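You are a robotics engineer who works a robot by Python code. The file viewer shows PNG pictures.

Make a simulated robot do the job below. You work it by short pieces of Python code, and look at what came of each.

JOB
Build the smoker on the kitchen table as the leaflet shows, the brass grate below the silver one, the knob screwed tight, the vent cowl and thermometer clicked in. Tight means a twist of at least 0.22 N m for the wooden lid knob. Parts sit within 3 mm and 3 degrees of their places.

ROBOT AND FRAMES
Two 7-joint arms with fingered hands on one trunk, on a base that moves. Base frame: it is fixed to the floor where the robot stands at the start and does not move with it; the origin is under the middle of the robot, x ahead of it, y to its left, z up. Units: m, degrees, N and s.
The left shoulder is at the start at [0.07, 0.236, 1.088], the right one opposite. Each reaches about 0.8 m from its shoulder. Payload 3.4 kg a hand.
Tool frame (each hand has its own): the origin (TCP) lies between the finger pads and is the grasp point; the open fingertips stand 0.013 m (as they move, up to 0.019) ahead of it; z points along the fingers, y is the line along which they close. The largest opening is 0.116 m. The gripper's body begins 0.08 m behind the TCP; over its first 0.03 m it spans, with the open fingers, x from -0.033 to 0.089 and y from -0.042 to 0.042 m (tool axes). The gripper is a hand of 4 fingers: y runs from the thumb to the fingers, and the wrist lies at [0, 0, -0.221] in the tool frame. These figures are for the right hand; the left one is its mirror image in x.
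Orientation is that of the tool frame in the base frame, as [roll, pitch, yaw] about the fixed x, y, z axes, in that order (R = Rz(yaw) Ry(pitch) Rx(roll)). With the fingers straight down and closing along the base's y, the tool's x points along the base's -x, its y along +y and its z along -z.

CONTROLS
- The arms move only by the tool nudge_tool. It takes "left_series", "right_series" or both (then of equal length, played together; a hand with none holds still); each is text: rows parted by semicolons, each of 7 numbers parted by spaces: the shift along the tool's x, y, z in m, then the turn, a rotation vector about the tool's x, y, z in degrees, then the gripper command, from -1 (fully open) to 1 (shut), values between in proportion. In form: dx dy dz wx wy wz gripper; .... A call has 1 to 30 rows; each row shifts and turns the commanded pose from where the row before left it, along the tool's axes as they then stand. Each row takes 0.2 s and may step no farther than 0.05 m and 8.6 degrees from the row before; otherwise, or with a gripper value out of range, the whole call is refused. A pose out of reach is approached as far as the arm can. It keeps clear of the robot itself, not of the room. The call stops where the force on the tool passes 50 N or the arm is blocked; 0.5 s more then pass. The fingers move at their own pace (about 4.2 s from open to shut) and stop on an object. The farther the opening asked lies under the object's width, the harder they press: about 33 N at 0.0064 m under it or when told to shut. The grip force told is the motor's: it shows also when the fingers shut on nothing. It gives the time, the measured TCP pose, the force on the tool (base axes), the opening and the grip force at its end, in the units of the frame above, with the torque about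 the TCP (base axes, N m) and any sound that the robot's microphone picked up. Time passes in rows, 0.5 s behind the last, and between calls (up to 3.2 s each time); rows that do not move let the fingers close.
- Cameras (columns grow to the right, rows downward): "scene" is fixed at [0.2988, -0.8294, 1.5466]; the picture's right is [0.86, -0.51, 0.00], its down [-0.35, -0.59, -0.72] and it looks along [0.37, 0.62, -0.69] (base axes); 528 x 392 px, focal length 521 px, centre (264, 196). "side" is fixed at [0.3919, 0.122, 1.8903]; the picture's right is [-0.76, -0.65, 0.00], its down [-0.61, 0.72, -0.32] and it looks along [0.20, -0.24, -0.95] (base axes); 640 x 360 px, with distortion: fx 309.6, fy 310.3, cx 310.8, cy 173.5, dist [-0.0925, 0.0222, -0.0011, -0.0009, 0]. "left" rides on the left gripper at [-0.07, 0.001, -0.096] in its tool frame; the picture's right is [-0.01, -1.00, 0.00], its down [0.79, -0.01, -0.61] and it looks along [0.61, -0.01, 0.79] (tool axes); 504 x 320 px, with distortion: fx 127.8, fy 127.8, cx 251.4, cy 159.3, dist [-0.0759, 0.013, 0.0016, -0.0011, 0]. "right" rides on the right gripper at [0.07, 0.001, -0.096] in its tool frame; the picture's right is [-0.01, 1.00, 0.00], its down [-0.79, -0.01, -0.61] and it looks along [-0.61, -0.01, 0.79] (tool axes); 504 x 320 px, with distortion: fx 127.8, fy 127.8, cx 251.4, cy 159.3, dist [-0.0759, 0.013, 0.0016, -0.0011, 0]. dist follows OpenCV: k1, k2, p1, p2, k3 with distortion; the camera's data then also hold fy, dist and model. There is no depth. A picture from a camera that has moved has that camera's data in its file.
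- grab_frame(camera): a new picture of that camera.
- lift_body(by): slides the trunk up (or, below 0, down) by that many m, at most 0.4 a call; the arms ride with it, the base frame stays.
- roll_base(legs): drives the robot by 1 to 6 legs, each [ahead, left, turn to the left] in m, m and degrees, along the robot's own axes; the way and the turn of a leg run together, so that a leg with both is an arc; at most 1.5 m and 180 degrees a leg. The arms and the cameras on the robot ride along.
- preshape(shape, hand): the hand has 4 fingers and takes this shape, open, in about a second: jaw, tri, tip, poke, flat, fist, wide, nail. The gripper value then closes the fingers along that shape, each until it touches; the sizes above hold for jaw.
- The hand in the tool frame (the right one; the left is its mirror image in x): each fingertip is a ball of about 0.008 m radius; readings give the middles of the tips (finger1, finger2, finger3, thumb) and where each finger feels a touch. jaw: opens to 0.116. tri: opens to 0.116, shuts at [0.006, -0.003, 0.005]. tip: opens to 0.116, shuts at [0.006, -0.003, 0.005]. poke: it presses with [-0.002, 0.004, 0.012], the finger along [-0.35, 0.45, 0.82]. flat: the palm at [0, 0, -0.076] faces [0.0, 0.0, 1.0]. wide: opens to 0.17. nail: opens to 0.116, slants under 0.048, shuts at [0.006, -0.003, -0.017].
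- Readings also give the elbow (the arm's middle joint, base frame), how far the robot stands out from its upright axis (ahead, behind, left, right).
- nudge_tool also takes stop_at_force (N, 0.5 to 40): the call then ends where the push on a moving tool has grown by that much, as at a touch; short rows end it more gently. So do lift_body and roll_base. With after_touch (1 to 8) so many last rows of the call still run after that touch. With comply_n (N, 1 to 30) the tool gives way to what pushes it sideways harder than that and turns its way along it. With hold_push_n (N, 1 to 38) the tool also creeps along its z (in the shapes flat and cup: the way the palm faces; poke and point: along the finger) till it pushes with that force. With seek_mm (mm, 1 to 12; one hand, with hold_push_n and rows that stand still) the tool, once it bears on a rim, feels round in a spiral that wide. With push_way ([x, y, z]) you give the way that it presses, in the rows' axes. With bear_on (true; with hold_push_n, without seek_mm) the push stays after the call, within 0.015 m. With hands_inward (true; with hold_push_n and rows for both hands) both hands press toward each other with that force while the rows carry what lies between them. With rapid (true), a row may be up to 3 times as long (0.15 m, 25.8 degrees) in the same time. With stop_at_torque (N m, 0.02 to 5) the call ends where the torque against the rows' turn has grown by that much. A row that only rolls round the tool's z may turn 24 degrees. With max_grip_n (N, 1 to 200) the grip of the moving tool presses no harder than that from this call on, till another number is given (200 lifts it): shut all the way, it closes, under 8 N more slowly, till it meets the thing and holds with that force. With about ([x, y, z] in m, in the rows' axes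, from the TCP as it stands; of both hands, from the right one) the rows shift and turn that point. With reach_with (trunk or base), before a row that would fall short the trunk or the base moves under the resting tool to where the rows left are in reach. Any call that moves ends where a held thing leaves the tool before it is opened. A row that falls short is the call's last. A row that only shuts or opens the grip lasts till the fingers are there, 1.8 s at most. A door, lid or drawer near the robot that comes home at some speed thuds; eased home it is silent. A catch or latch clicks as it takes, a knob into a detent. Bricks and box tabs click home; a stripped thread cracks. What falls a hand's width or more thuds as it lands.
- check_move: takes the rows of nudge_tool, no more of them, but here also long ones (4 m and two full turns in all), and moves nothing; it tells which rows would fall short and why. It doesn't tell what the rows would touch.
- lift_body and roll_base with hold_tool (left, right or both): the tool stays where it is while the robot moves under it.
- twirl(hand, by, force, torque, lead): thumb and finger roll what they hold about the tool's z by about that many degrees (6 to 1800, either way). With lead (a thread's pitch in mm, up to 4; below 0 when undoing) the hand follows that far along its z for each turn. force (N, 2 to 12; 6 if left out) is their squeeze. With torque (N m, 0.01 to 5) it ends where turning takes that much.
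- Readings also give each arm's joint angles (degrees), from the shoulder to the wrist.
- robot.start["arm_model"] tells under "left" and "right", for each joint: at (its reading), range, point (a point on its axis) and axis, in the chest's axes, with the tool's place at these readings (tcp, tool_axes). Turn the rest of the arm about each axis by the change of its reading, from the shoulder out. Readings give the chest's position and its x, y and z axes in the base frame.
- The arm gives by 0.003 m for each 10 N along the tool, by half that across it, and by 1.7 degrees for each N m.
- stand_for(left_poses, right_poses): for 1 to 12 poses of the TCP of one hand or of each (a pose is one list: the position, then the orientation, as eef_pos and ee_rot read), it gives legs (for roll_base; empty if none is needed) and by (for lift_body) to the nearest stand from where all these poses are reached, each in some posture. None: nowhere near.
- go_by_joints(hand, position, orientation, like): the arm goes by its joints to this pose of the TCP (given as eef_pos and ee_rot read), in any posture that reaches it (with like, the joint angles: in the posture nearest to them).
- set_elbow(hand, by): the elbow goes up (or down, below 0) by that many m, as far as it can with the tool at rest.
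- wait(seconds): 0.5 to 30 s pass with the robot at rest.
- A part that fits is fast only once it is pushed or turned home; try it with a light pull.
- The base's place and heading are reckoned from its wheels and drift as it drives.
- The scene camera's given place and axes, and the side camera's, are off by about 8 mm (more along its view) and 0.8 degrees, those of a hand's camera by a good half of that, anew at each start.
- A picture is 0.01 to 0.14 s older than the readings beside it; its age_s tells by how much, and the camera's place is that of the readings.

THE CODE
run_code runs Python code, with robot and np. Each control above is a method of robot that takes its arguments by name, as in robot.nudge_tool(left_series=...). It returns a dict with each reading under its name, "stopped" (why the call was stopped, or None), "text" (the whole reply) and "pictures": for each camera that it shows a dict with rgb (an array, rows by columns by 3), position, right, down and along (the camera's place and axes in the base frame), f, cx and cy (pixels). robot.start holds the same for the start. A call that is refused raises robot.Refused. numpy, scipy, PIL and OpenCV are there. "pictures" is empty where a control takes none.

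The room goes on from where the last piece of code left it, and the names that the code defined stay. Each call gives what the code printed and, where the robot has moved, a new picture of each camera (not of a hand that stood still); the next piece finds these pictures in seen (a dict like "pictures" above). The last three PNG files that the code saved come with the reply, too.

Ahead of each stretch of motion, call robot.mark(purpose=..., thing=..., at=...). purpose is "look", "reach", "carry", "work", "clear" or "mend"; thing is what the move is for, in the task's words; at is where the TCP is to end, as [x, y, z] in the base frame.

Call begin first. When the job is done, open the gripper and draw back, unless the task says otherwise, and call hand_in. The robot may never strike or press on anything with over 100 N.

Request:
begin()

```text
The code runs in /workdir/runs/start0.
clock: 0.0
left_eef_pos: [0.4108, -0.036, 1.0989]
left_ee_rot: [179.9, 0.0, 180.0]
left_ft_force: [-0.5, 0.6, -0.3]
left_ft_torque: [0.03, -0.01, 0.01]
left_grip_width: 0.1156
left_finger_force: 0.0
left_shape: jaw
left_fingertips: [[-0.0197, 0.0656, 0.0049], [0.0191, 0.0655, 0.0043], [0.0191, -0.0667, 0.0047], [-0.0187, -0.0663, 0.0048]]
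left_joint angles: [110.0, 4.1, -70.8, 75.7, -74.4, 113.9, -11.7]
left_elbow: [0.3294, 0.2308, 1.1913]
right_eef_pos: [0.2935, -0.3725, 1.0669]
right_ee_rot: [179.9, -0.2, -179.9]
right_ft_force: [0.1, -0.3, 0.3]
right_ft_torque: [-0.03, 0.01, -0.01]
right_grip_width: 0.1159
right_finger_force: 0.1
right_shape: jaw
right_fingertips: [[0.0195, 0.0662, 0.0046], [-0.0194, 0.0661, 0.005], [-0.0193, -0.0663, 0.005], [0.019, -0.0655, 0.0046]]
right_joint angles: [36.0, 120.0, -7.7, 122.8, -52.0, 101.1, 114.8]
right_elbow: [0.0128, -0.4765, 1.2096]
trunk travel left (down, up): [-0.594, 0.346]
robot x, y, heading: [-0.0006, -0.0008, 0.3]
stands out: [0.505, 0.263, 0.298, 0.552]
chest position: [0.002, -0.0029, 1.0876]
chest axes: [[1.0, 0.0, -0.0019], [0.0, 1.0, 0.0015], [0.0019, -0.0015, 1.0]]
at 0 s; pictures: scene, right, left, side
```

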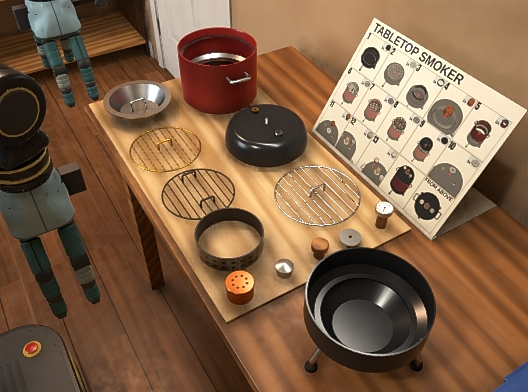

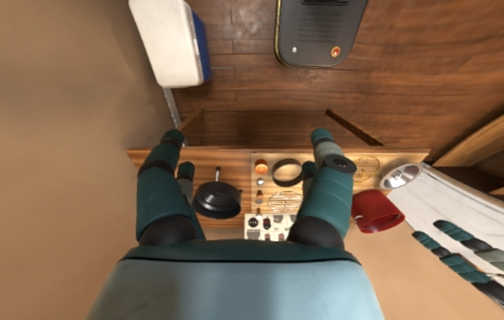

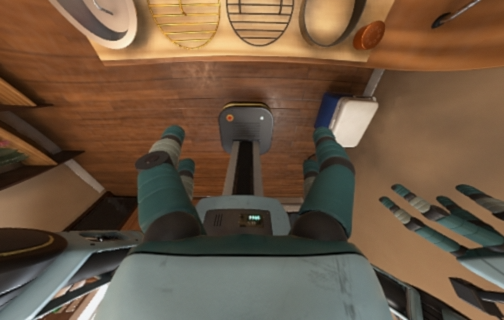

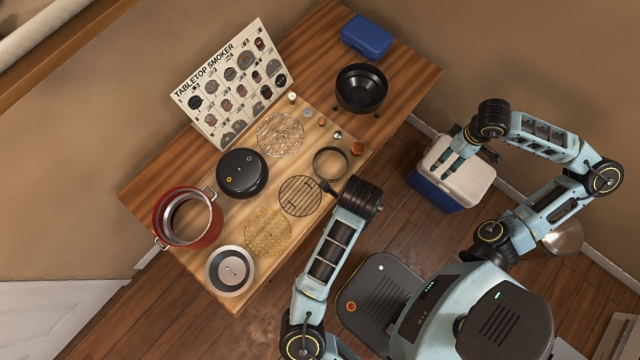

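```python
from PIL import Image
import cv2
print(robot.start.keys())
P=robot.start['pictures']
for k,v in P.items():
    print(k,{a:b for a,b in v.items() if a!='rgb'})
def crop(img,box,s,name):
    im=Image.fromarray(np.asarray(img).astype(np.uint8)).crop(box)
    im=im.resize((int(im.width*s),int(im.height*s)),Image.LANCZOS); im.save(name)
crop(P['scene']['rgb'],(300,5,528,245),5,'a.png')
crop(P['scene']['rgb'],(80,10,450,392),3.2,'b.png')
crop(P['side']['rgb'],(110,0,450,330),3.5,'c.png')
print(robot.start['arm_model'])
```

```text
dict_keys(['stopped', 'text', 'clock', 'left_eef_pos', 'left_ee_rot', 'left_ft_force', 'left_ft_torque', 'left_grip_width', 'left_finger_force', 'left_shape', 'left_fingertips', 'left_joint angles', 'left_elbow', 'right_eef_pos', 'right_ee_rot', 'right_ft_force', 'right_ft_torque', 'right_grip_width', 'right_finger_force', 'right_shape', 'right_fingertips', 'right_joint angles', 'right_elbow', 'trunk travel left (down, up)', 'robot x, y, heading', 'stands out', 'chest position', 'chest axes', 'pictures', 'arm_model'])
scene {'position': array([ 0.2988, -0.8294,  1.5466]), 'right': array([ 0.8591, -0.5119,  0.    ]), 'down': array([-0.3545, -0.5949, -0.7214]), 'along': array([ 0.3693,  0.6197, -0.6925]), 'f': 521.1, 'cx': 264.0, 'cy': 196.0, 'age_s': 0.107}
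right {'position': array([ 0.2249, -0.3739,  1.1617]), 'right': array([8.2e-03, 1.0e+00, 6.0e-04]), 'down': array([ 0.7953, -0.0069,  0.6061]), 'along': array([ 0.606 , -0.0045, -0.7954]), 'f': 127.8, 'cx': 251.4, 'cy': 159.3, 'fy': 127.8, 'dist': array([-0.0759,  0.013 ,  0.0016, -0.0011,  0.    ]), 'model': 'radial', 'age_s': 0.045}
left {'position': array([ 0.4797, -0.0367,  1.1946]), 'right': array([ 0.0096, -1.    , -0.003 ]), 'down': array([-0.7941, -0.0094,  0.6077]), 'along': array([-0.6077, -0.0034, -0.7942]), 'f': 127.8, 'cx': 251.4, 'cy': 159.3, 'fy': 127.8, 'dist': array([-0.0759,  0.013 ,  0.0016, -0.0011,  0.    ]), 'model': 'radial', 'age_s': 0.042}
side {'position': array([0.3919, 0.122 , 1.8903]), 'right': array([-0.7626, -0.6469,  0.    ]), 'down': array([-0.6139,  0.7237, -0.3154]), 'along': array([ 0.204 , -0.2405, -0.949 ]), 'f': 309.6, 'cx': 310.8, 'cy': 173.5, 'fy': 310.3, 'dist': array([-0.0925,  0.0222, -0.0011, -0.0009,  0.    ]), 'model': 'radial', 'age_s': 0.114}
{'left': {'at': [109.95, 4.11, -70.79, 75.67, -74.36, 113.94, -11.71], 'range': [[-66.0, 170.0], [-23.0, 147.0], [-147.0, 147.0], [2.0, 144.0], [-164.0, 164.0], [-115.0, 115.0], [-172.0, 172.0]], 'point': [[0.0679, 0.1708, 0.0], [0.0679, 0.2377, -0.0001], [0.1448, 0.2436, 0.0279], [0.3227, 0.2305, 0.103], [0.367, 0.1523, 0.1497], [0.405, -0.0322, 0.2339], [0.4051, -0.0323, 0.1789]], 'axis': [[0.0, -1.0, 0.0015], [-0.343, 0.0014, 0.9393], [-0.9369, -0.0722, -0.342], [0.3461, -0.3296, -0.8784], [-0.184, 0.8942, -0.408], [0.9792, 0.2028, 0.0027], [-0.0032, 0.0018, 1.0]], 'slides': [False, False, False, False, False, False, False], 'tcp': [0.4057, -0.0326, 0.0125], 'tool_axes': [[-1.0, 0.0002, -0.0032], [0.0002, 1.0, -0.0018], [0.0032, -0.0018, -1.0]]}, 'right': {'at': [36.05, 119.95, -7.67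, 122.77, -52.04, 101.12, 114.82], 'range': [[-66.0, 170.0], [-23.0, 147.0], [-147.0, 147.0], [2.0, 144.0], [-164.0, 164.0], [-115.0, 115.0], [-172.0, 172.0]], 'point': [[0.0679, -0.1676, 0.0005], [0.0679, -0.2345, 0.0006], [0.0437, -0.3055, 0.0338], [0.0122, -0.4731, 0.1253], [0.105, -0.4549, 0.1615], [0.2886, -0.3696, 0.2016], [0.2888, -0.3698, 0.1466]], 'axis': [[0.0, -1.0, 0.0015], [-0.8074, -0.0009, -0.59], [-0.2946, -0.8658, 0.4044], [-0.3988, 0.496, 0.7713], [0.8897, 0.4132, 0.1943], [-0.4206, 0.9072, -0.0033], [0.0027, -0.0024, -1.0]], 'slides': [False, False, False, False, False, False, False], 'tcp': [0.2892, -0.3702, -0.0198], 'tool_axes': [[-1.0, -0.0009, -0.0027], [-0.0009, 1.0, -0.0024], [0.0027, -0.0024, -1.0]]}}
at 0 s; pictures: a.png, b.png, c.png
```

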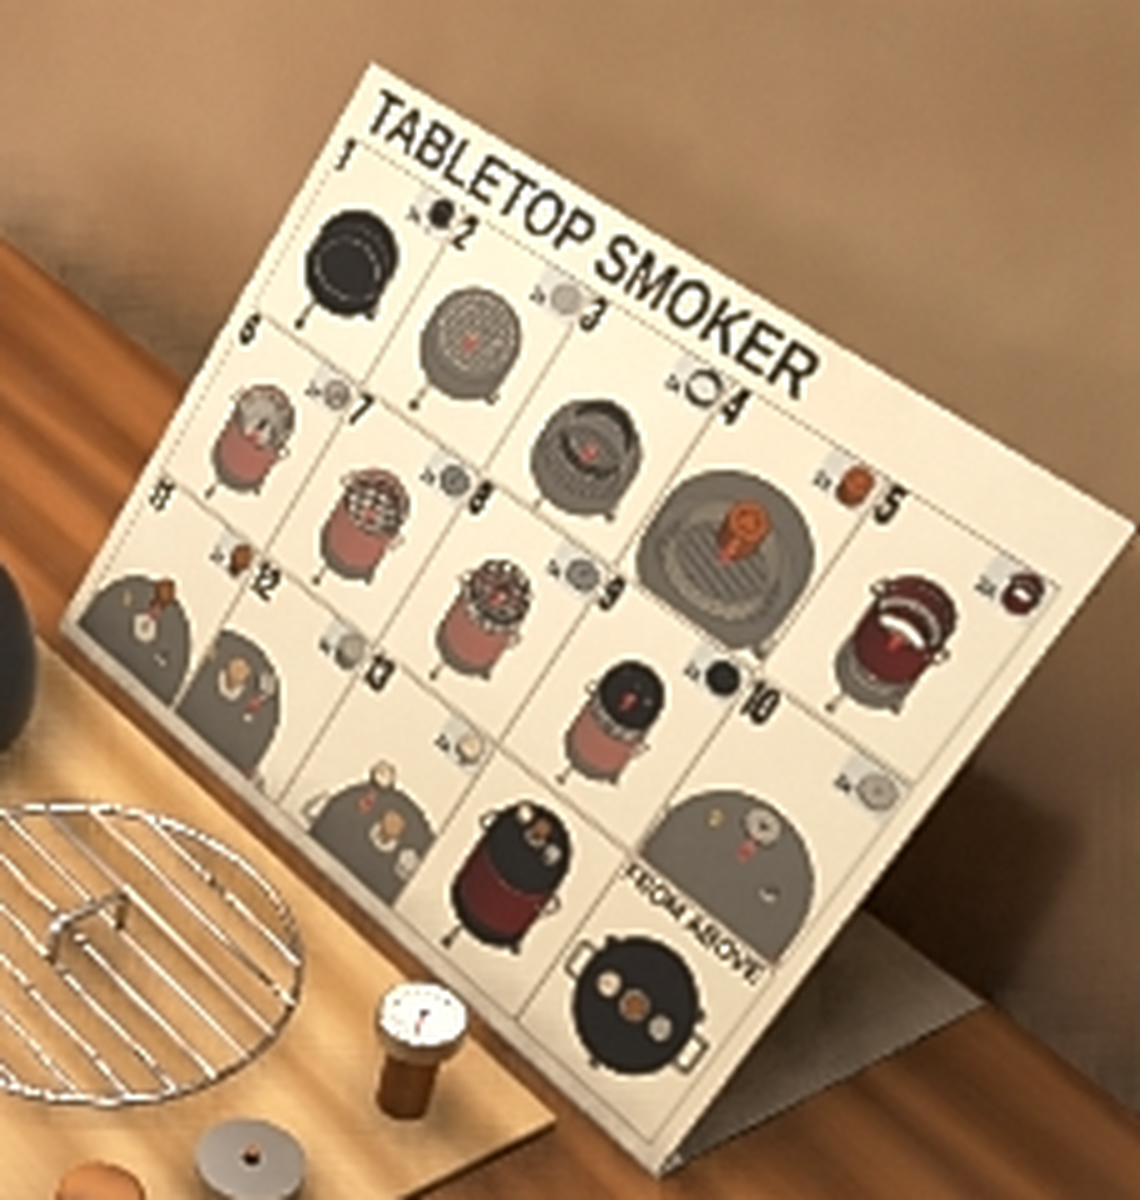

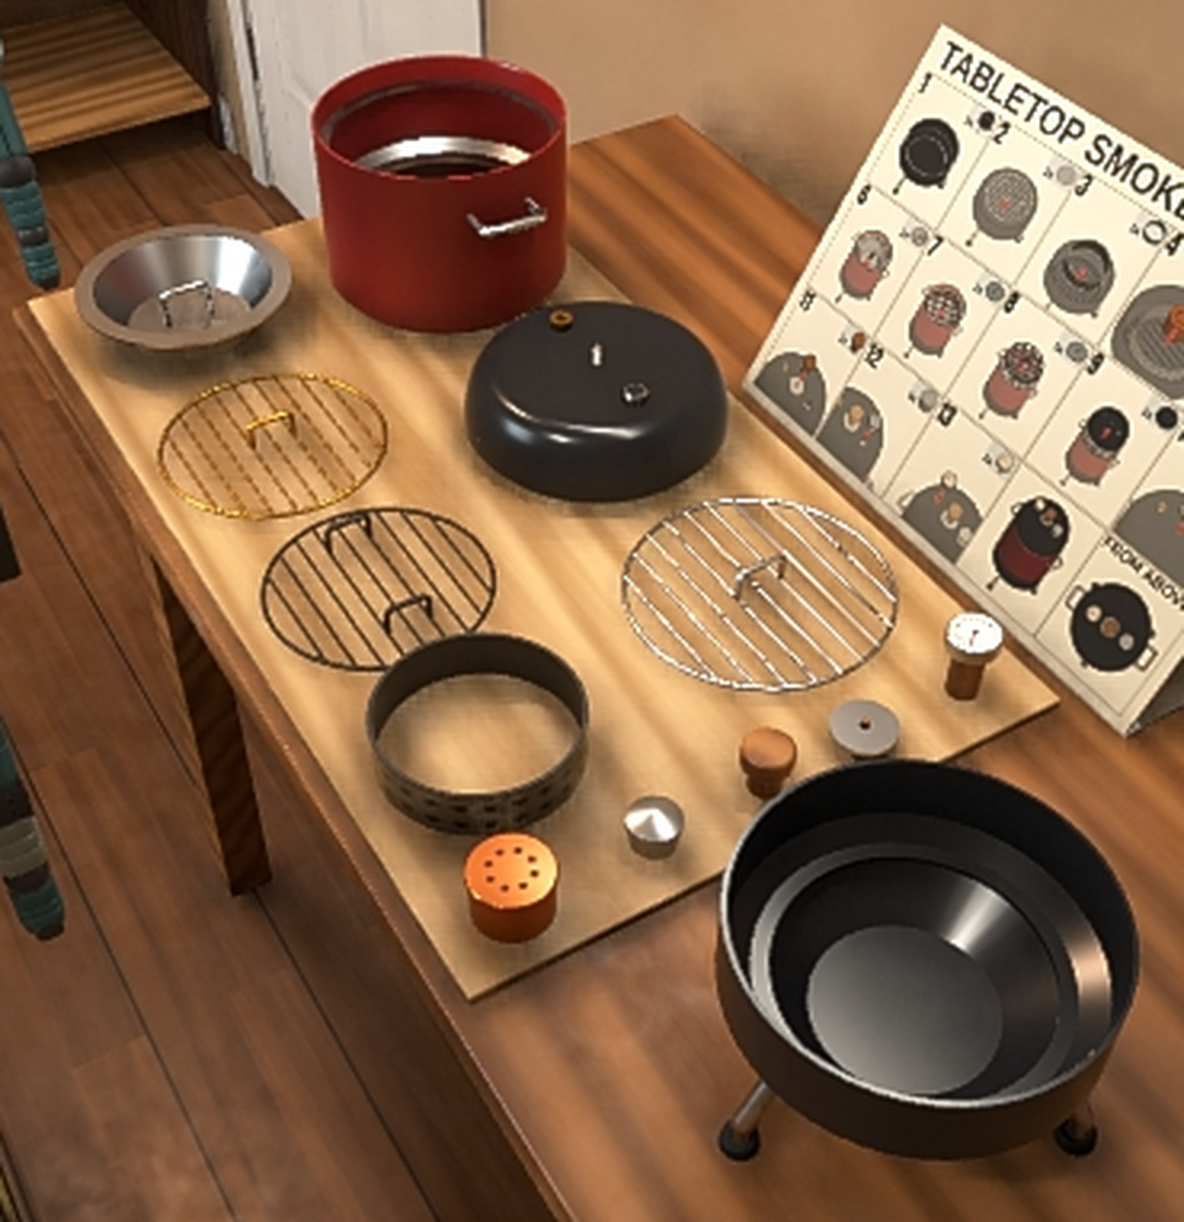

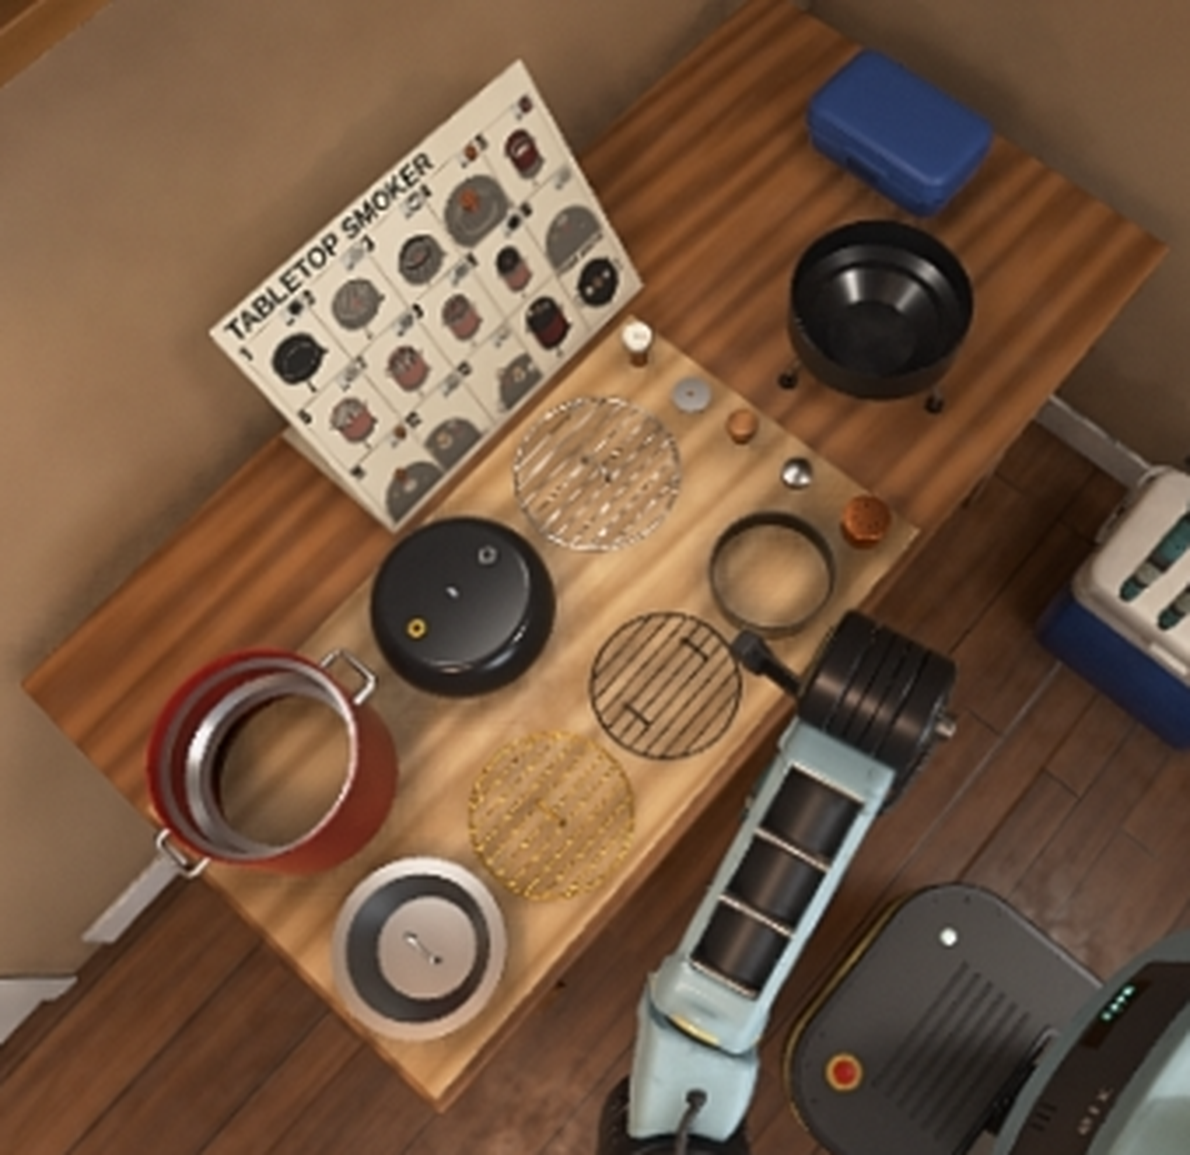

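```python
def avg(cam,n=8):
    ims=[]
    for i in range(n):
        r=robot.grab_frame(camera=cam)
        p=r['pictures'][cam]
        ims.append(np.asarray(p['rgb']).astype(float))
    q=dict(p); q['rgb']=np.mean(ims,0); q['std']=np.std(ims,0).mean()
    return q
S0=avg('scene',10); D0=avg('side',10); L0=avg('left',4); R0=avg('right',4)
print(S0['std'],D0['std'])
src=np.float32([[300+372/5,5+62/5],[300+1145/5,5+520/5],[300+660/5,5+1175/5],[300+62/5,5+625/5]])-0.5
W,H=1500,1100
M=cv2.getPerspectiveTransform(src,np.float32([[0,0],[W,0],[W,H],[0,H]]))
o=cv2.warpPerspective(S0['rgb'].astype(np.float32),M,(W,H),flags=cv2.INTER_LANCZOS4)
Image.fromarray(o.clip(0,255).astype(np.uint8)).save('a.png')
crop(L0['rgb'],(0,0,504,160),3,'b.png')
crop(R0['rgb'],(120,130,440,250),4.5,'c.png')
print(robot.grab_frame(camera='scene')['text'])
```

```text
0.7128157181175281 0.706129789053104
taken
at 0 s; pictures: a.png, b.png, c.png
```

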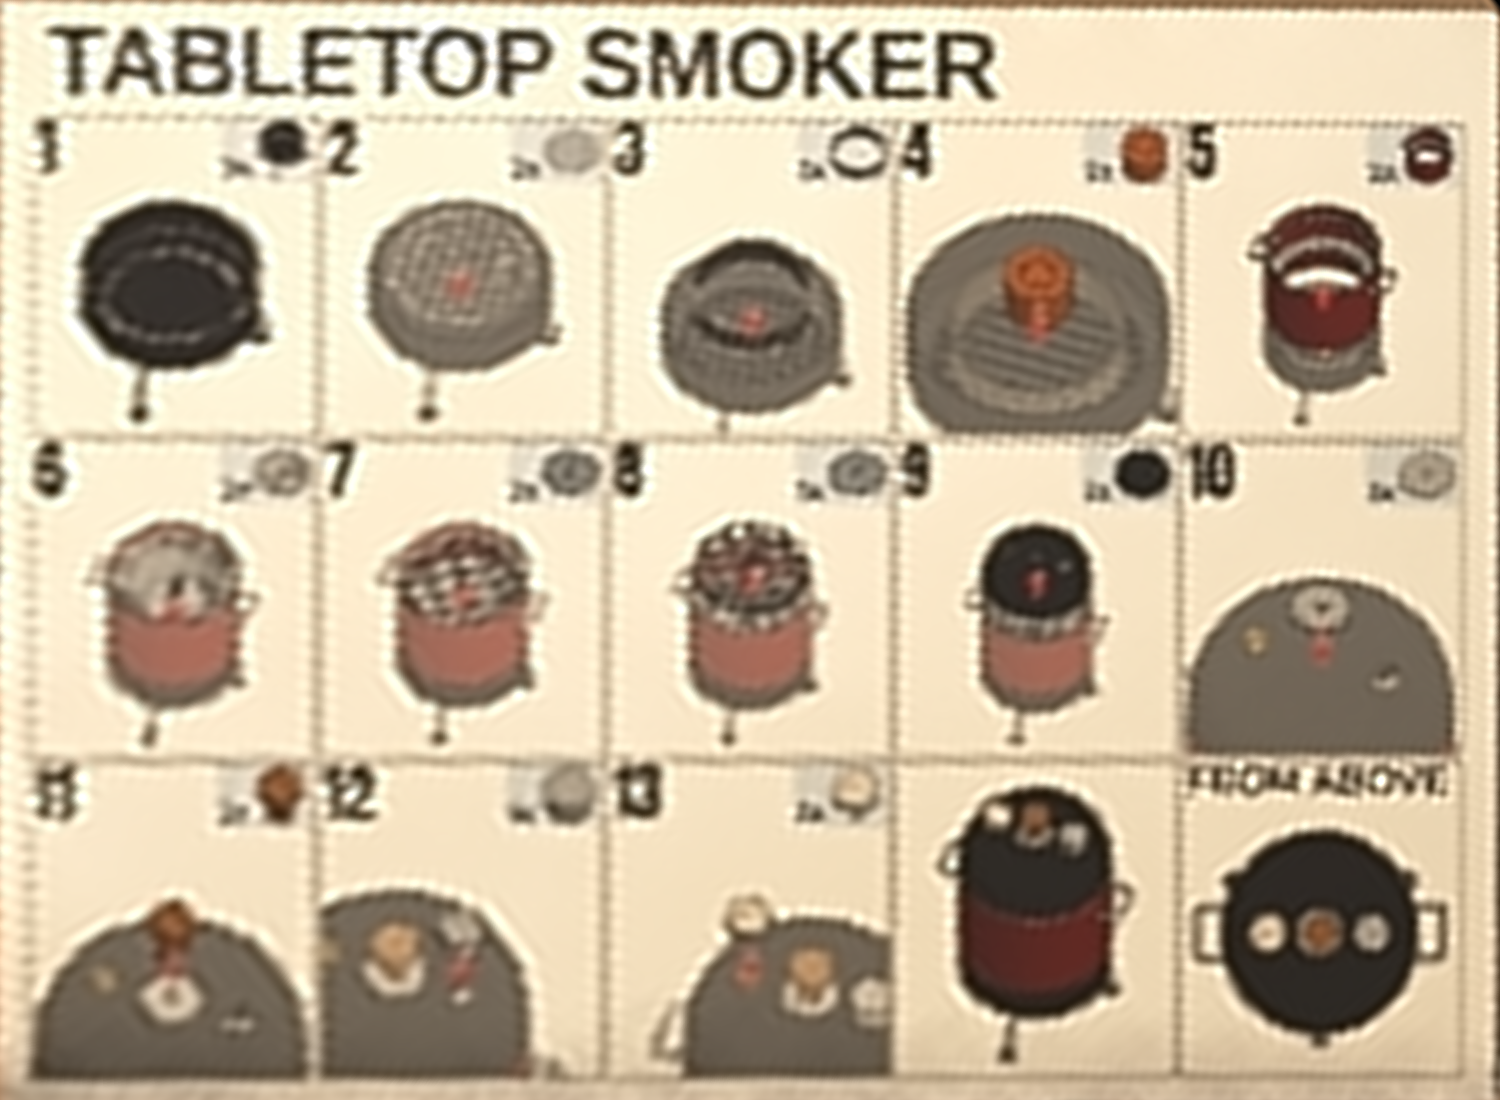

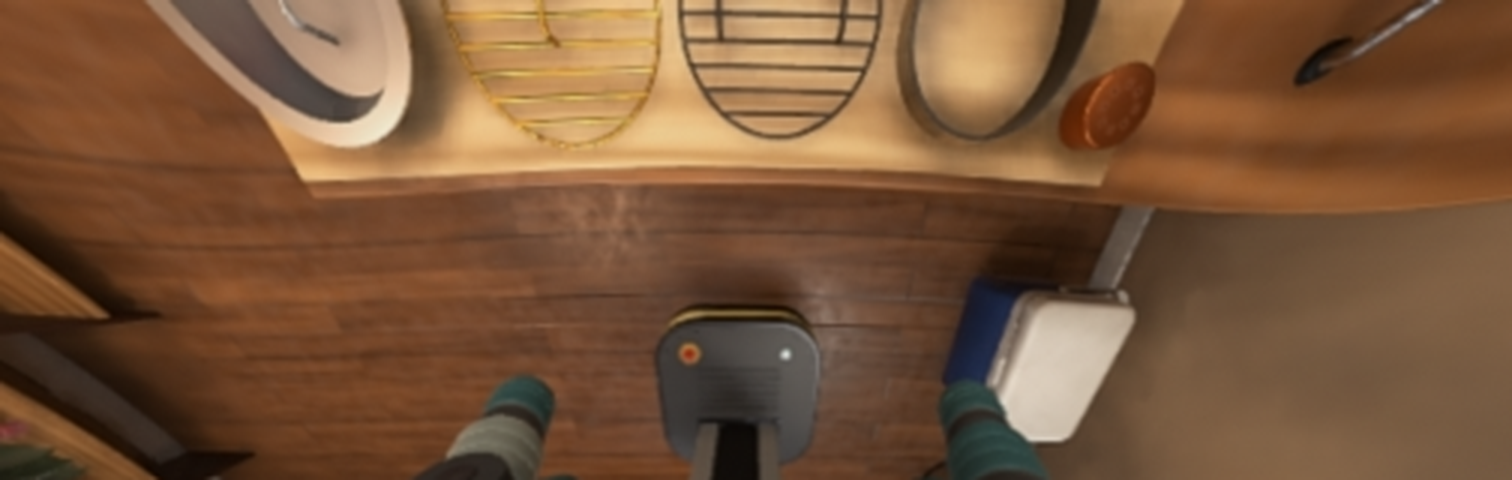

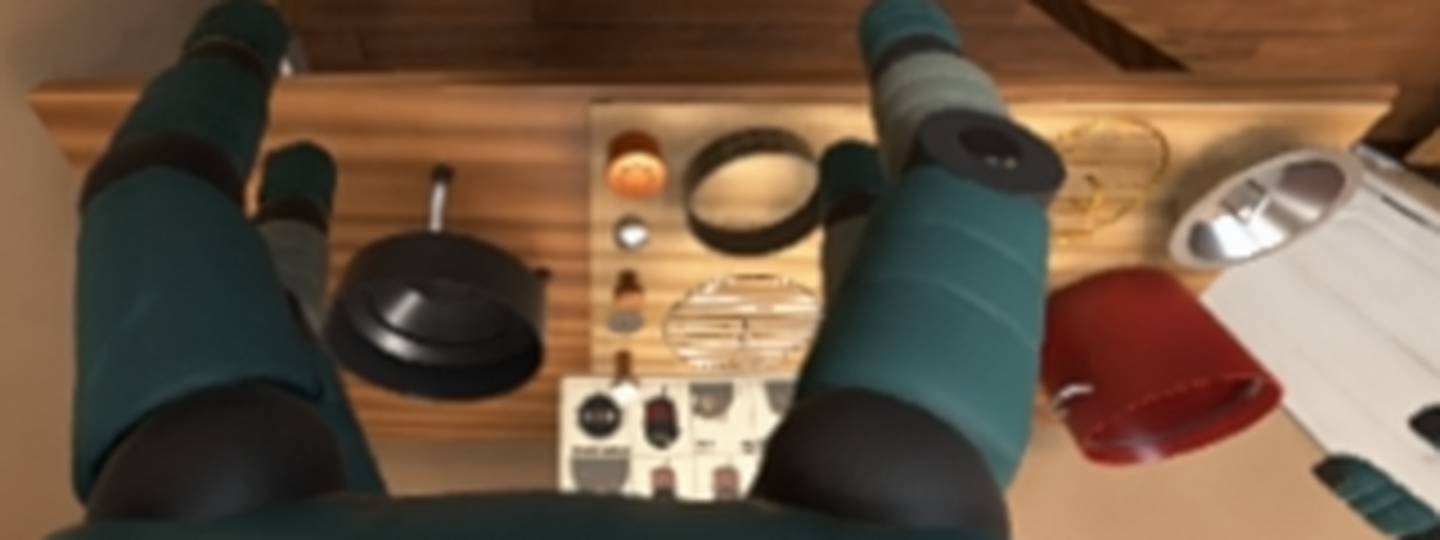

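```python
from scipy.spatial.transform import Rotation as Rot
from scipy.optimize import least_squares
class Cam:
    def __init__(s,p,d=None):
        s.p0=np.array(p['position'],float)
        R=np.array([p['right'],p['down'],p['along']],float)
        u,_,vt=np.linalg.svd(R); s.R0=u@vt
        s.fx=p['f']; s.fy=p.get('fy',p['f']); s.cx=p['cx']; s.cy=p['cy']
        s.dist=np.array(p.get('dist',np.zeros(5)),float); s.rgb=np.asarray(p['rgb'])
        s.set(np.zeros(6) if d is None else d)
    def set(s,d):
        # d: shift in camera axes (m), rotvec in camera axes (rad)
        s.d=np.array(d,float)
        s.p=s.p0+s.R0.T@s.d[:3]; s.R=Rot.from_rotvec(s.d[3:]).as_matrix().T@s.R0
        return s
    def proj(s,X):
        X=np.asarray(X,float); c=(X-s.p)@s.R.T
        x=c[...,0]/c[...,2]; y=c[...,1]/c[...,2]; r2=x*x+y*y
        k1,k2,p1,p2,k3=s.dist; f=1+k1*r2+k2*r2*r2+k3*r2**3
        xd=x*f+2*p1*x*y+p2*(r2+2*x*x); yd=y*f+p1*(r2+2*y*y)+2*p2*x*y
        return np.stack([s.fx*xd+s.cx,s.fy*yd+s.cy],-1)
    def ray(s,uv):
        uv=np.asarray(uv,float); xd=(uv[...,0]-s.cx)/s.fx; yd=(uv[...,1]-s.cy)/s.fy
        x,y=xd.copy(),yd.copy(); k1,k2,p1,p2,k3=s.dist
        for i in range(40):
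            r2=x*x+y*y; f=1+k1*r2+k2*r2*r2
            x=(xd-2*p1*x*y-p2*(r2+2*x*x))/f; y=(yd-p1*(r2+2*y*y)-2*p2*x*y)/f
        d=np.stack([x,y,np.ones_like(x)],-1)@s.R
        return d/np.linalg.norm(d,axis=-1,keepdims=True)
    def onz(s,uv,z):
        d=s.ray(uv); t=(z-s.p[2])/d[...,2]; return s.p+d*t[...,None]
def tri(obs):
    A=np.zeros((3,3)); b=np.zeros(3)
    for c,uv in obs:
        d=c.ray(uv); M=np.eye(3)-np.outer(d,d); A+=M; b+=M@c.p
    X=np.linalg.solve(A,b)
    return X,[np.round(c.proj(X)-np.array(uv),1) for c,uv in obs]
np.set_printoptions(precision=4,suppress=True,linewidth=160)
cS,cD,cL,cR=Cam(S0),Cam(D0),Cam(L0),Cam(R0)
fs=lambda u,v:(80+u/3.2,10+v/3.2); fd=lambda u,v:(110+u/3.5,v/3.5)
pts={'board_nr':(fs(472,997),fd(917,532)),'board_fr':(fs(1058,701),fd(630,316)),'board_nl':(fs(27,301),fd(437,1098)),
'can':(fs(511,867),fd(868,519)),'cowl':(fs(654,815),fd(797,472)),'knob':(fs(768,746),fd(742,423)),'washer':(fs(864,723),fd(691,394)),'thermo':(fs(974,633),fd(636,335)),
'stud':(fs(597,346),fd(451,591)),'brass sock':(fs(560,317),fd(416,628)),'vent':(fs(636,390),fd(487,553)),
'leaf tl':(fs(942,24),fd(210,331)),'leaf br':(fs(1128,736),fd(643,287)),'leaf bl':(fs(742,386),fd(393,531)),'tab fl':(fs(677,115),fd(22,686)),
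'foot':(fs(739,1142),fd(934,404))}
for k,(a,b) in pts.items(): print(k,*tri([(cS,a),(cD,b)]))
```

```text
board_nr [ 0.501  -0.3779  0.7826] [array([ 2.6, -1.2]), array([0.8, 0.9])]
board_fr [ 0.9206 -0.3757  0.7827] [array([ 4.7, -2.6]), array([1.2, 2.3])]
board_nl [0.4977 0.383  0.7828] [array([ 2.5, -0.7]), array([1.3, 1.5])]
can [ 0.5469 -0.3389  0.8196] [array([ 2.3, -1.1]), array([0.7, 0.9])]
cowl [ 0.6412 -0.3381  0.8045] [array([ 3.1, -1.5]), array([1. , 1.3])]
knob [ 0.72   -0.3383  0.8188] [array([ 3.7, -1.9]), array([1.1, 1.7])]
washer [ 0.7938 -0.3381  0.797 ] [array([ 3.9, -2.1]), array([1.1, 1.9])]
thermo [ 0.8738 -0.3381  0.8345] [array([ 4.7, -2.7]), array([1.3, 2.4])]
stud [0.8151 0.0133 0.8503] [array([ 2.7, -1.5]), array([1.1, 1.7])]
brass sock [0.8153 0.0645 0.8457] [array([ 3.1, -1.7]), array([1.4, 1.9])]
vent [ 0.8159 -0.0406  0.8465] [array([ 3.3, -1.9]), array([1.3, 2. ])]
leaf tl [ 1.0885 -0.0003  1.0348] [array([ 3.7, -3. ]), array([1.6, 2.8])]
leaf br [ 0.9385 -0.418   0.7798] [array([ 4.3, -2.4]), array([1., 2.])]
leaf bl [ 0.9401 -0.0013  0.7792] [array([ 3.8, -2.3]), array([1.5, 2.3])]
tab fl [1.1331 0.3926 0.7738] [array([ 2.1, -1.4]), array([1.2, 1.7])]
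foot [ 0.5785 -0.5184  0.7821] [array([ 4.2, -2.1]), array([1.1, 1.5])]
at 0 s; pictures: none, as the robot has not moved
```

```python
from PIL import ImageDraw
def RT(r,h): return np.array(r[h+'_eef_pos'],float), Rot.from_euler('xyz',r[h+'_ee_rot'],degrees=True).as_matrix()
def tips(r,h):
    p,R=RT(r,h); return p+np.array(r[h+'_fingertips'])@R.T
def view(c,box,s,name=None,pts=None,lines=None,grid=10,gam=1.0,uv=None):
    a=(255*(np.clip(c.rgb,0,255)/255.)**gam).astype(np.uint8)
    box=[int(round(b)) for b in box]
    im=Image.fromarray(a).crop(box); im=im.resize((int(im.width*s),int(im.height*s)),Image.BICUBIC)
    d=ImageDraw.Draw(im); T=lambda q:((q[0]-box[0])*s,(q[1]-box[1])*s)
    if grid:
        for u in range(-(-box[0]//grid)*grid,box[2],grid):
            x=(u-box[0])*s; d.line([x,0,x,6],fill=(255,255,0)); d.text((x+2,6),str(u),fill=(255,255,0))
            for v in range(-(-box[1]//grid)*grid,box[3],grid): d.point([(x,(v-box[1])*s)],fill=(255,255,0))
        for v in range(-(-box[1]//grid)*grid,box[3],grid):
            y=(v-box[1])*s; d.line([0,y,6,y],fill=(255,255,0)); d.text((8,y-4),str(v),fill=(255,255,0))
    if pts is not None:
        for q in c.proj(np.array(pts).reshape(-1,3)):
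            x,y=T(q); d.line([x-4,y,x+4,y],fill=(0,255,0)); d.line([x,y-4,x,y+4],fill=(0,255,0))
    if uv is not None:
        for q in np.array(uv).reshape(-1,2):
            x,y=T(q); d.ellipse([x-1,y-1,x+1,y+1],fill=(255,0,255))
    for L in (lines or []):
        d.line([T(q) for q in c.proj(L)],fill=(0,255,255))
    if name: im.save(name)
    return im
def ball(c,X,r,n=30):
    d=X-c.p; d/=np.linalg.norm(d); a=np.cross(d,[0.3,0.5,0.1]); a/=np.linalg.norm(a); b=np.cross(d,a)
    t=np.linspace(0,2*np.pi,n)[:,None]; return X+r*(a*np.cos(t)+b*np.sin(t))
def circ(x,y,z,r,n=73,t0=0,t1=360):
    t=np.radians(np.linspace(t0,t1,n)); return np.stack([x+r*np.cos(t),y+r*np.sin(t),z+0*t],-1)
def sheet(ims,name,cols=3):
    w=max(i.width for i in ims); h=max(i.height for i in ims); rows=-(-len(ims)//cols)
    S=Image.new('RGB',(w*min(cols,len(ims)),h*rows))
    for k,i in enumerate(ims): S.paste(i,((k%cols)*w,(k//cols)*h))
    S.save(name)
st=robot.start
tl,tr=tips(st,'left'),tips(st,'right')
sheet([view(cS,(40,50,110,120),8,lines=[ball(cS,t,.008) for t in tl]),view(cS,(35,260,105,330),8,lines=[ball(cS,t,.008) for t in tr]),view(cD,(420,135,490,205),8,lines=[ball(cD,t,.008) for t in tr])],'a.png')
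sheet([view(cL,(140,110,370,200),6,lines=[ball(cL,t,.008) for t in tl]),view(cR,(140,110,370,200),6,lines=[ball(cR,t,.008) for t in tr])],'b.png',1)
```

```text
at 0 s; pictures: a.png, b.png
```

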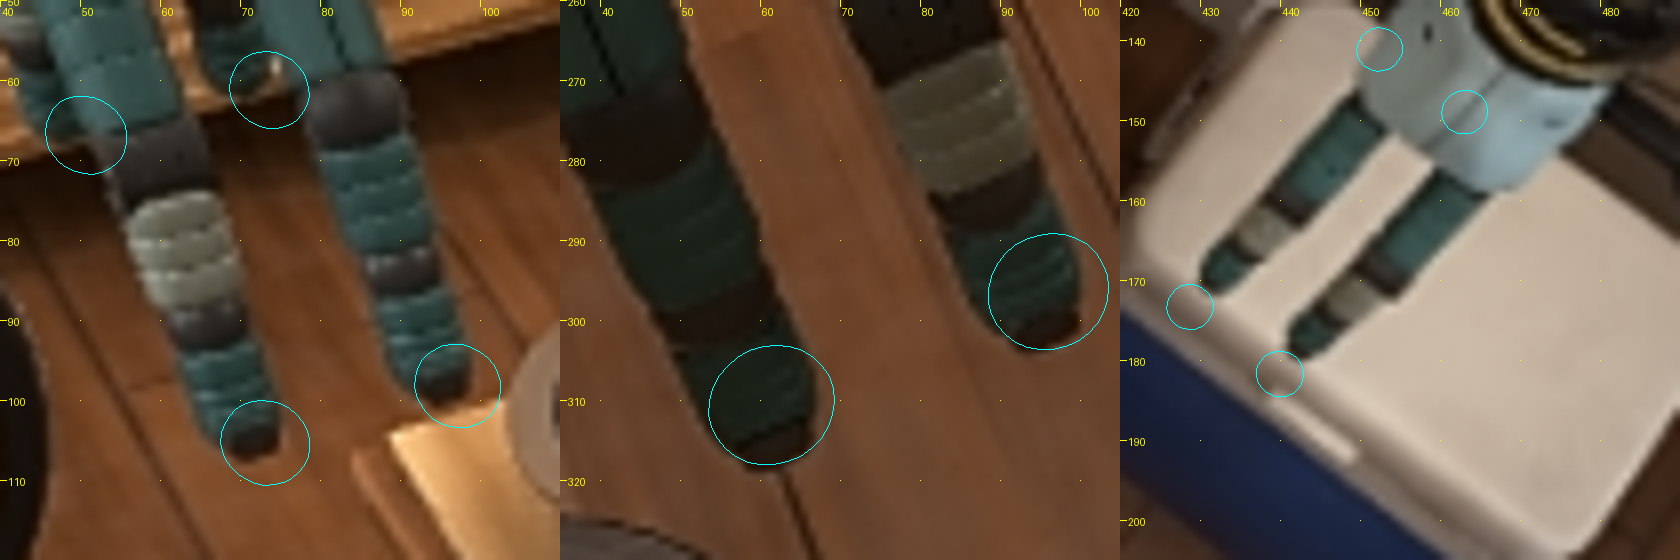

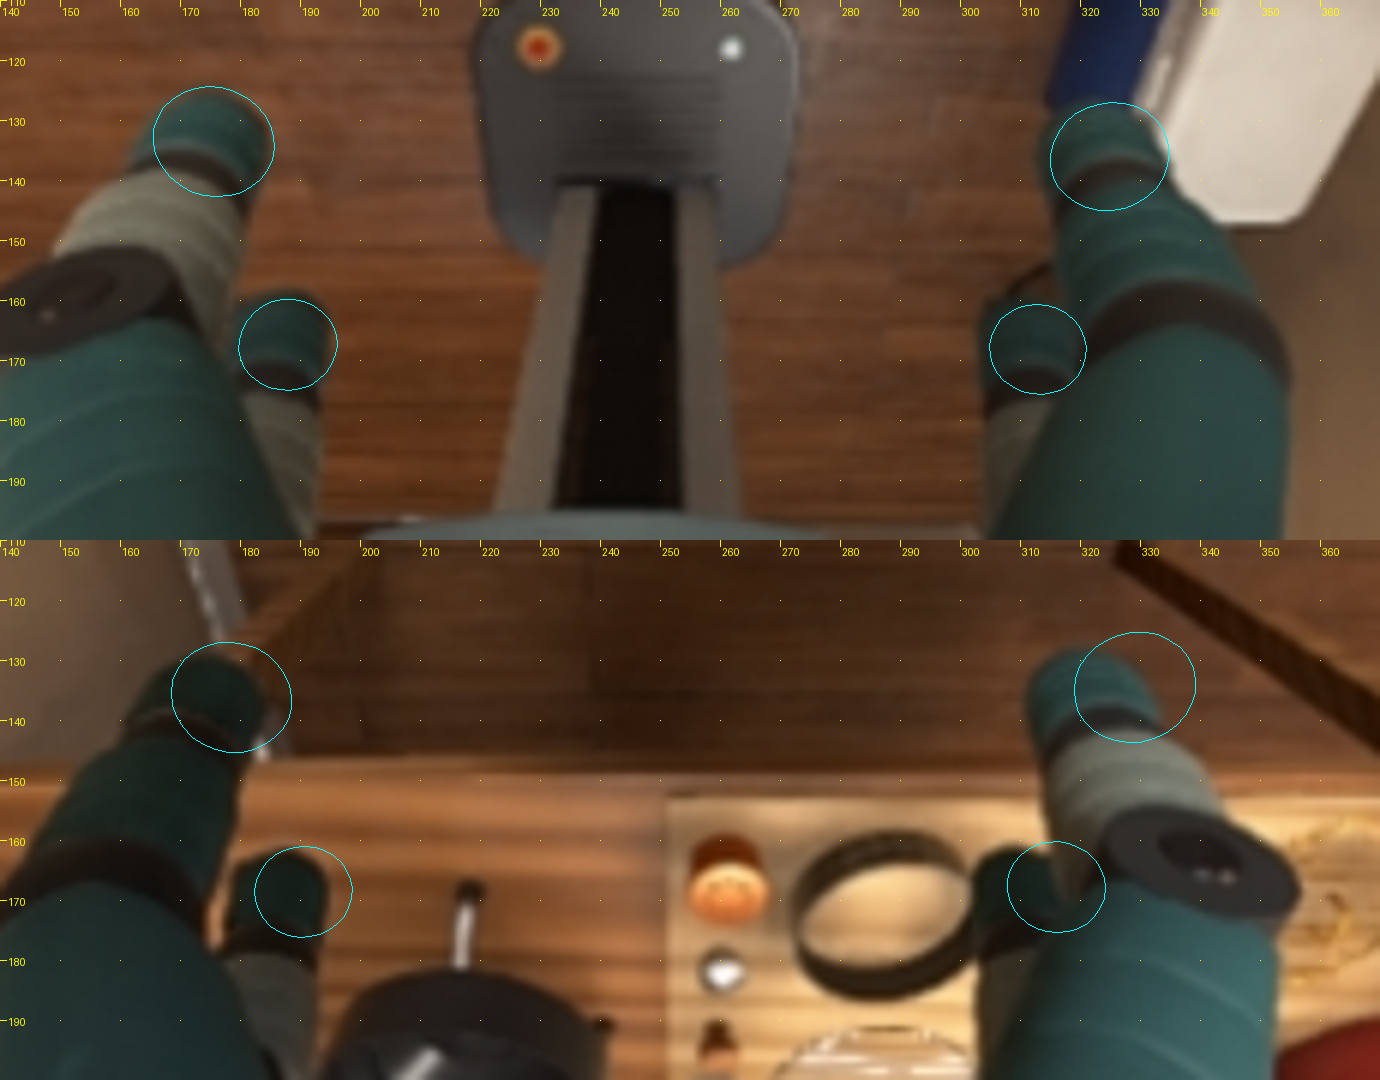

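```python
view(cS,(205,185,425,330),7,'a.png')
view(cD,(275,55,395,175),10,'b.png',gam=0.7)
view(cS,(290,240,450,392),8,'c.png',gam=0.55)
```

```text
at 0 s; pictures: a.png, b.png, c.png
```

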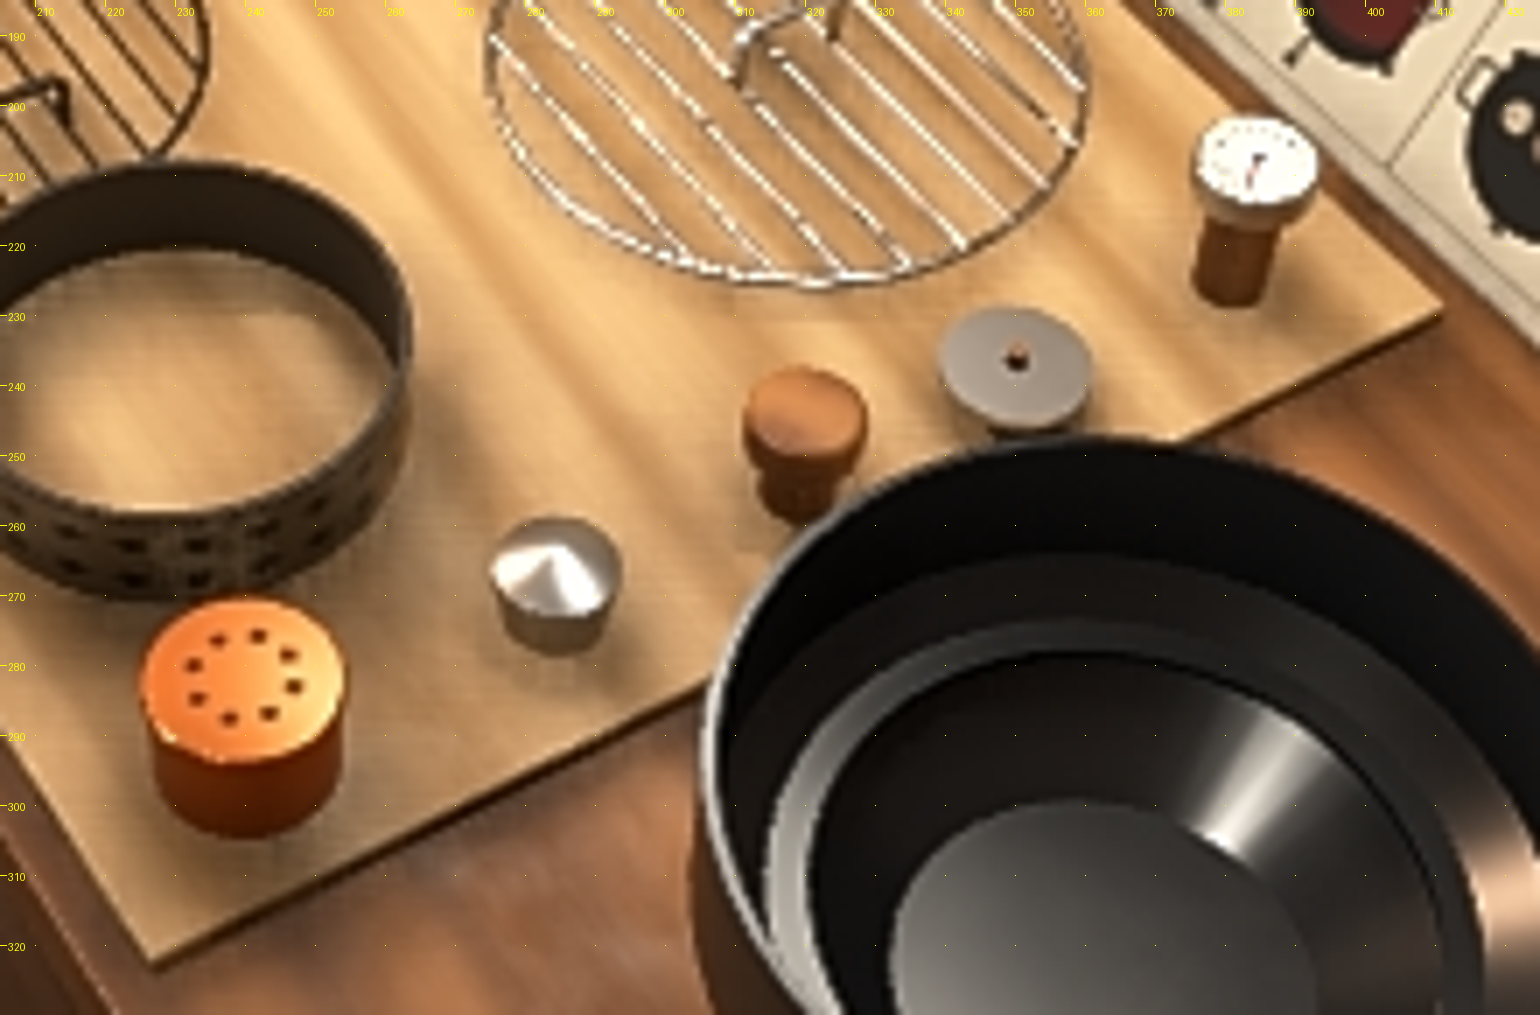

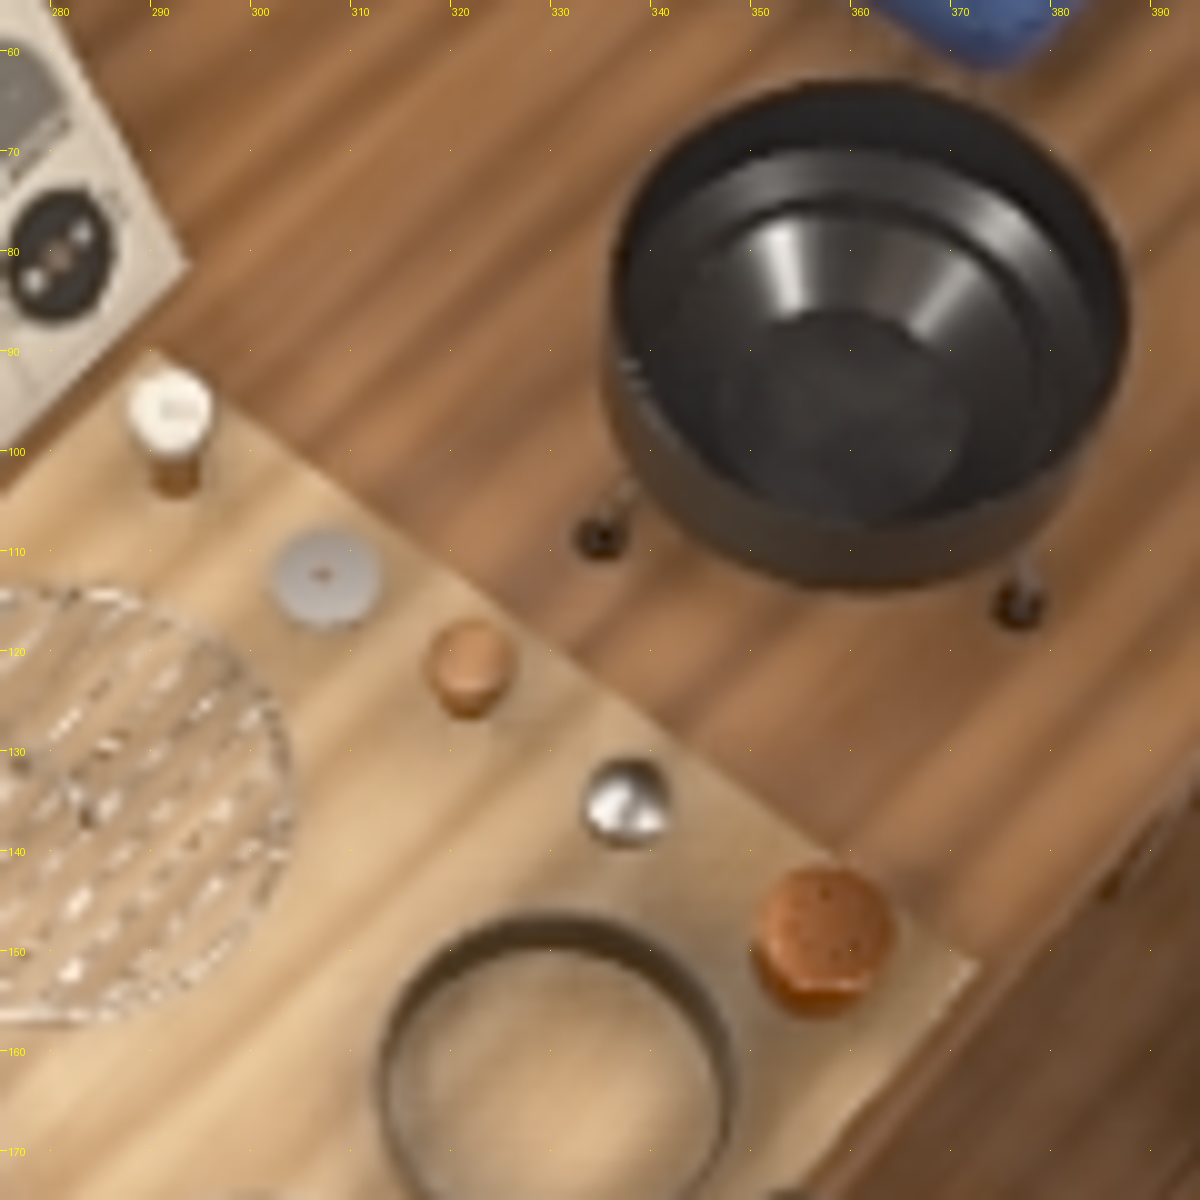

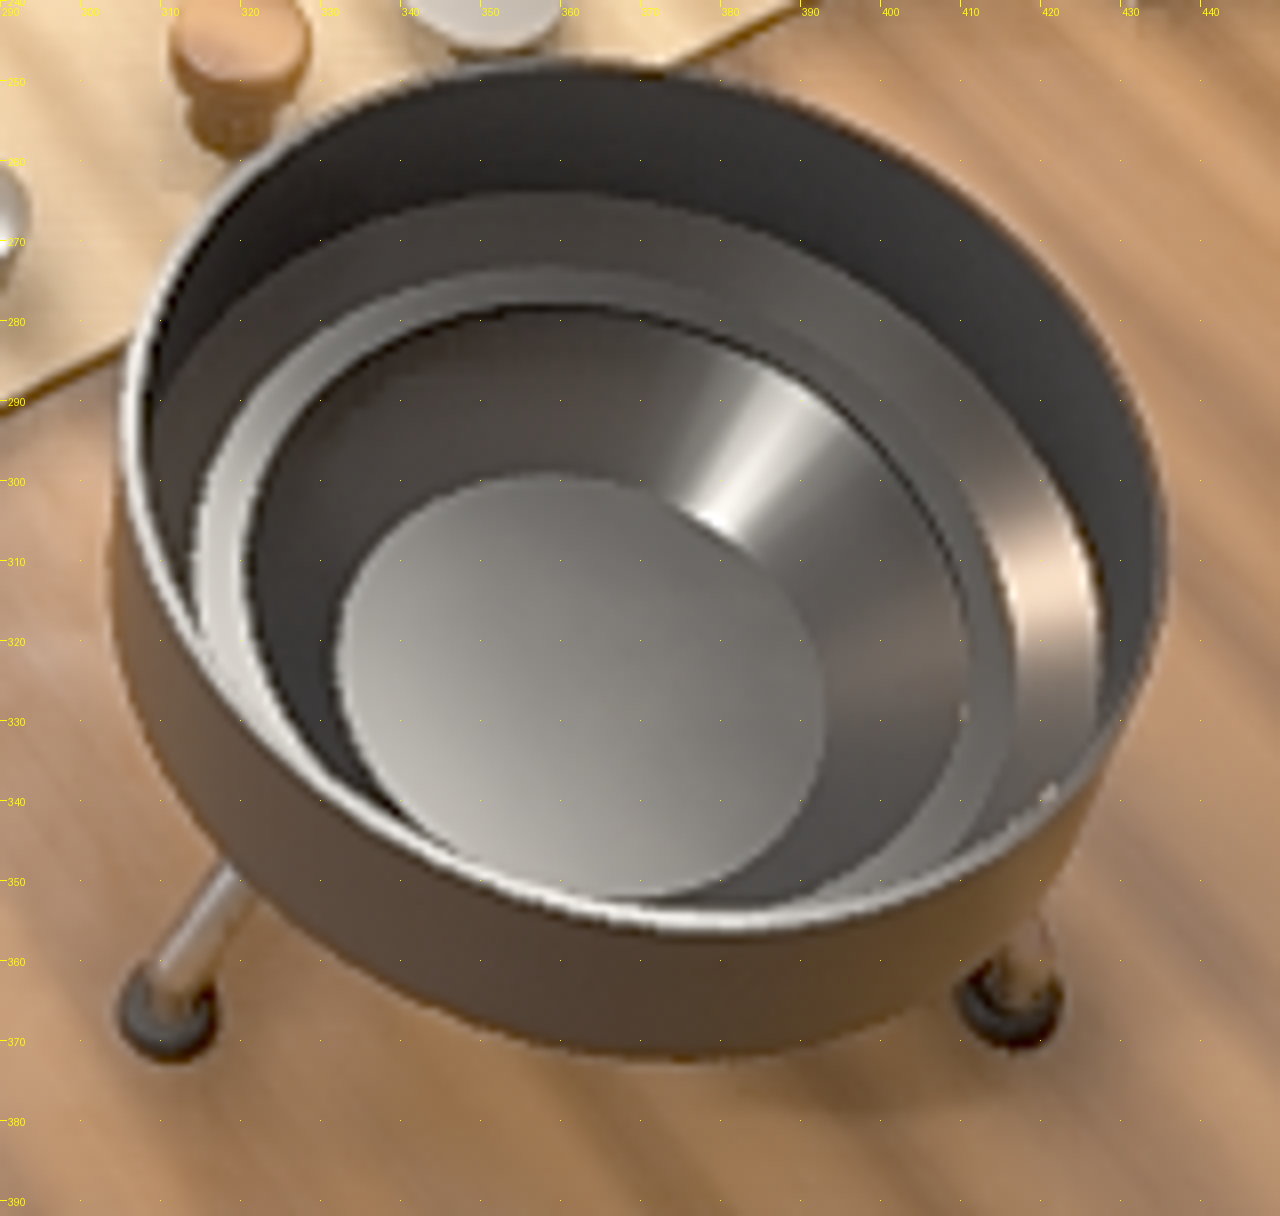

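```python
view(cS,(80,20,320,180),6.5,'a.png',gam=0.8)
view(cD,(140,130,330,320),7,'b.png',gam=0.8)
view(cS,(120,120,280,280),8,'c.png',gam=0.8)
```

```text
at 0 s; pictures: a.png, b.png, c.png
```

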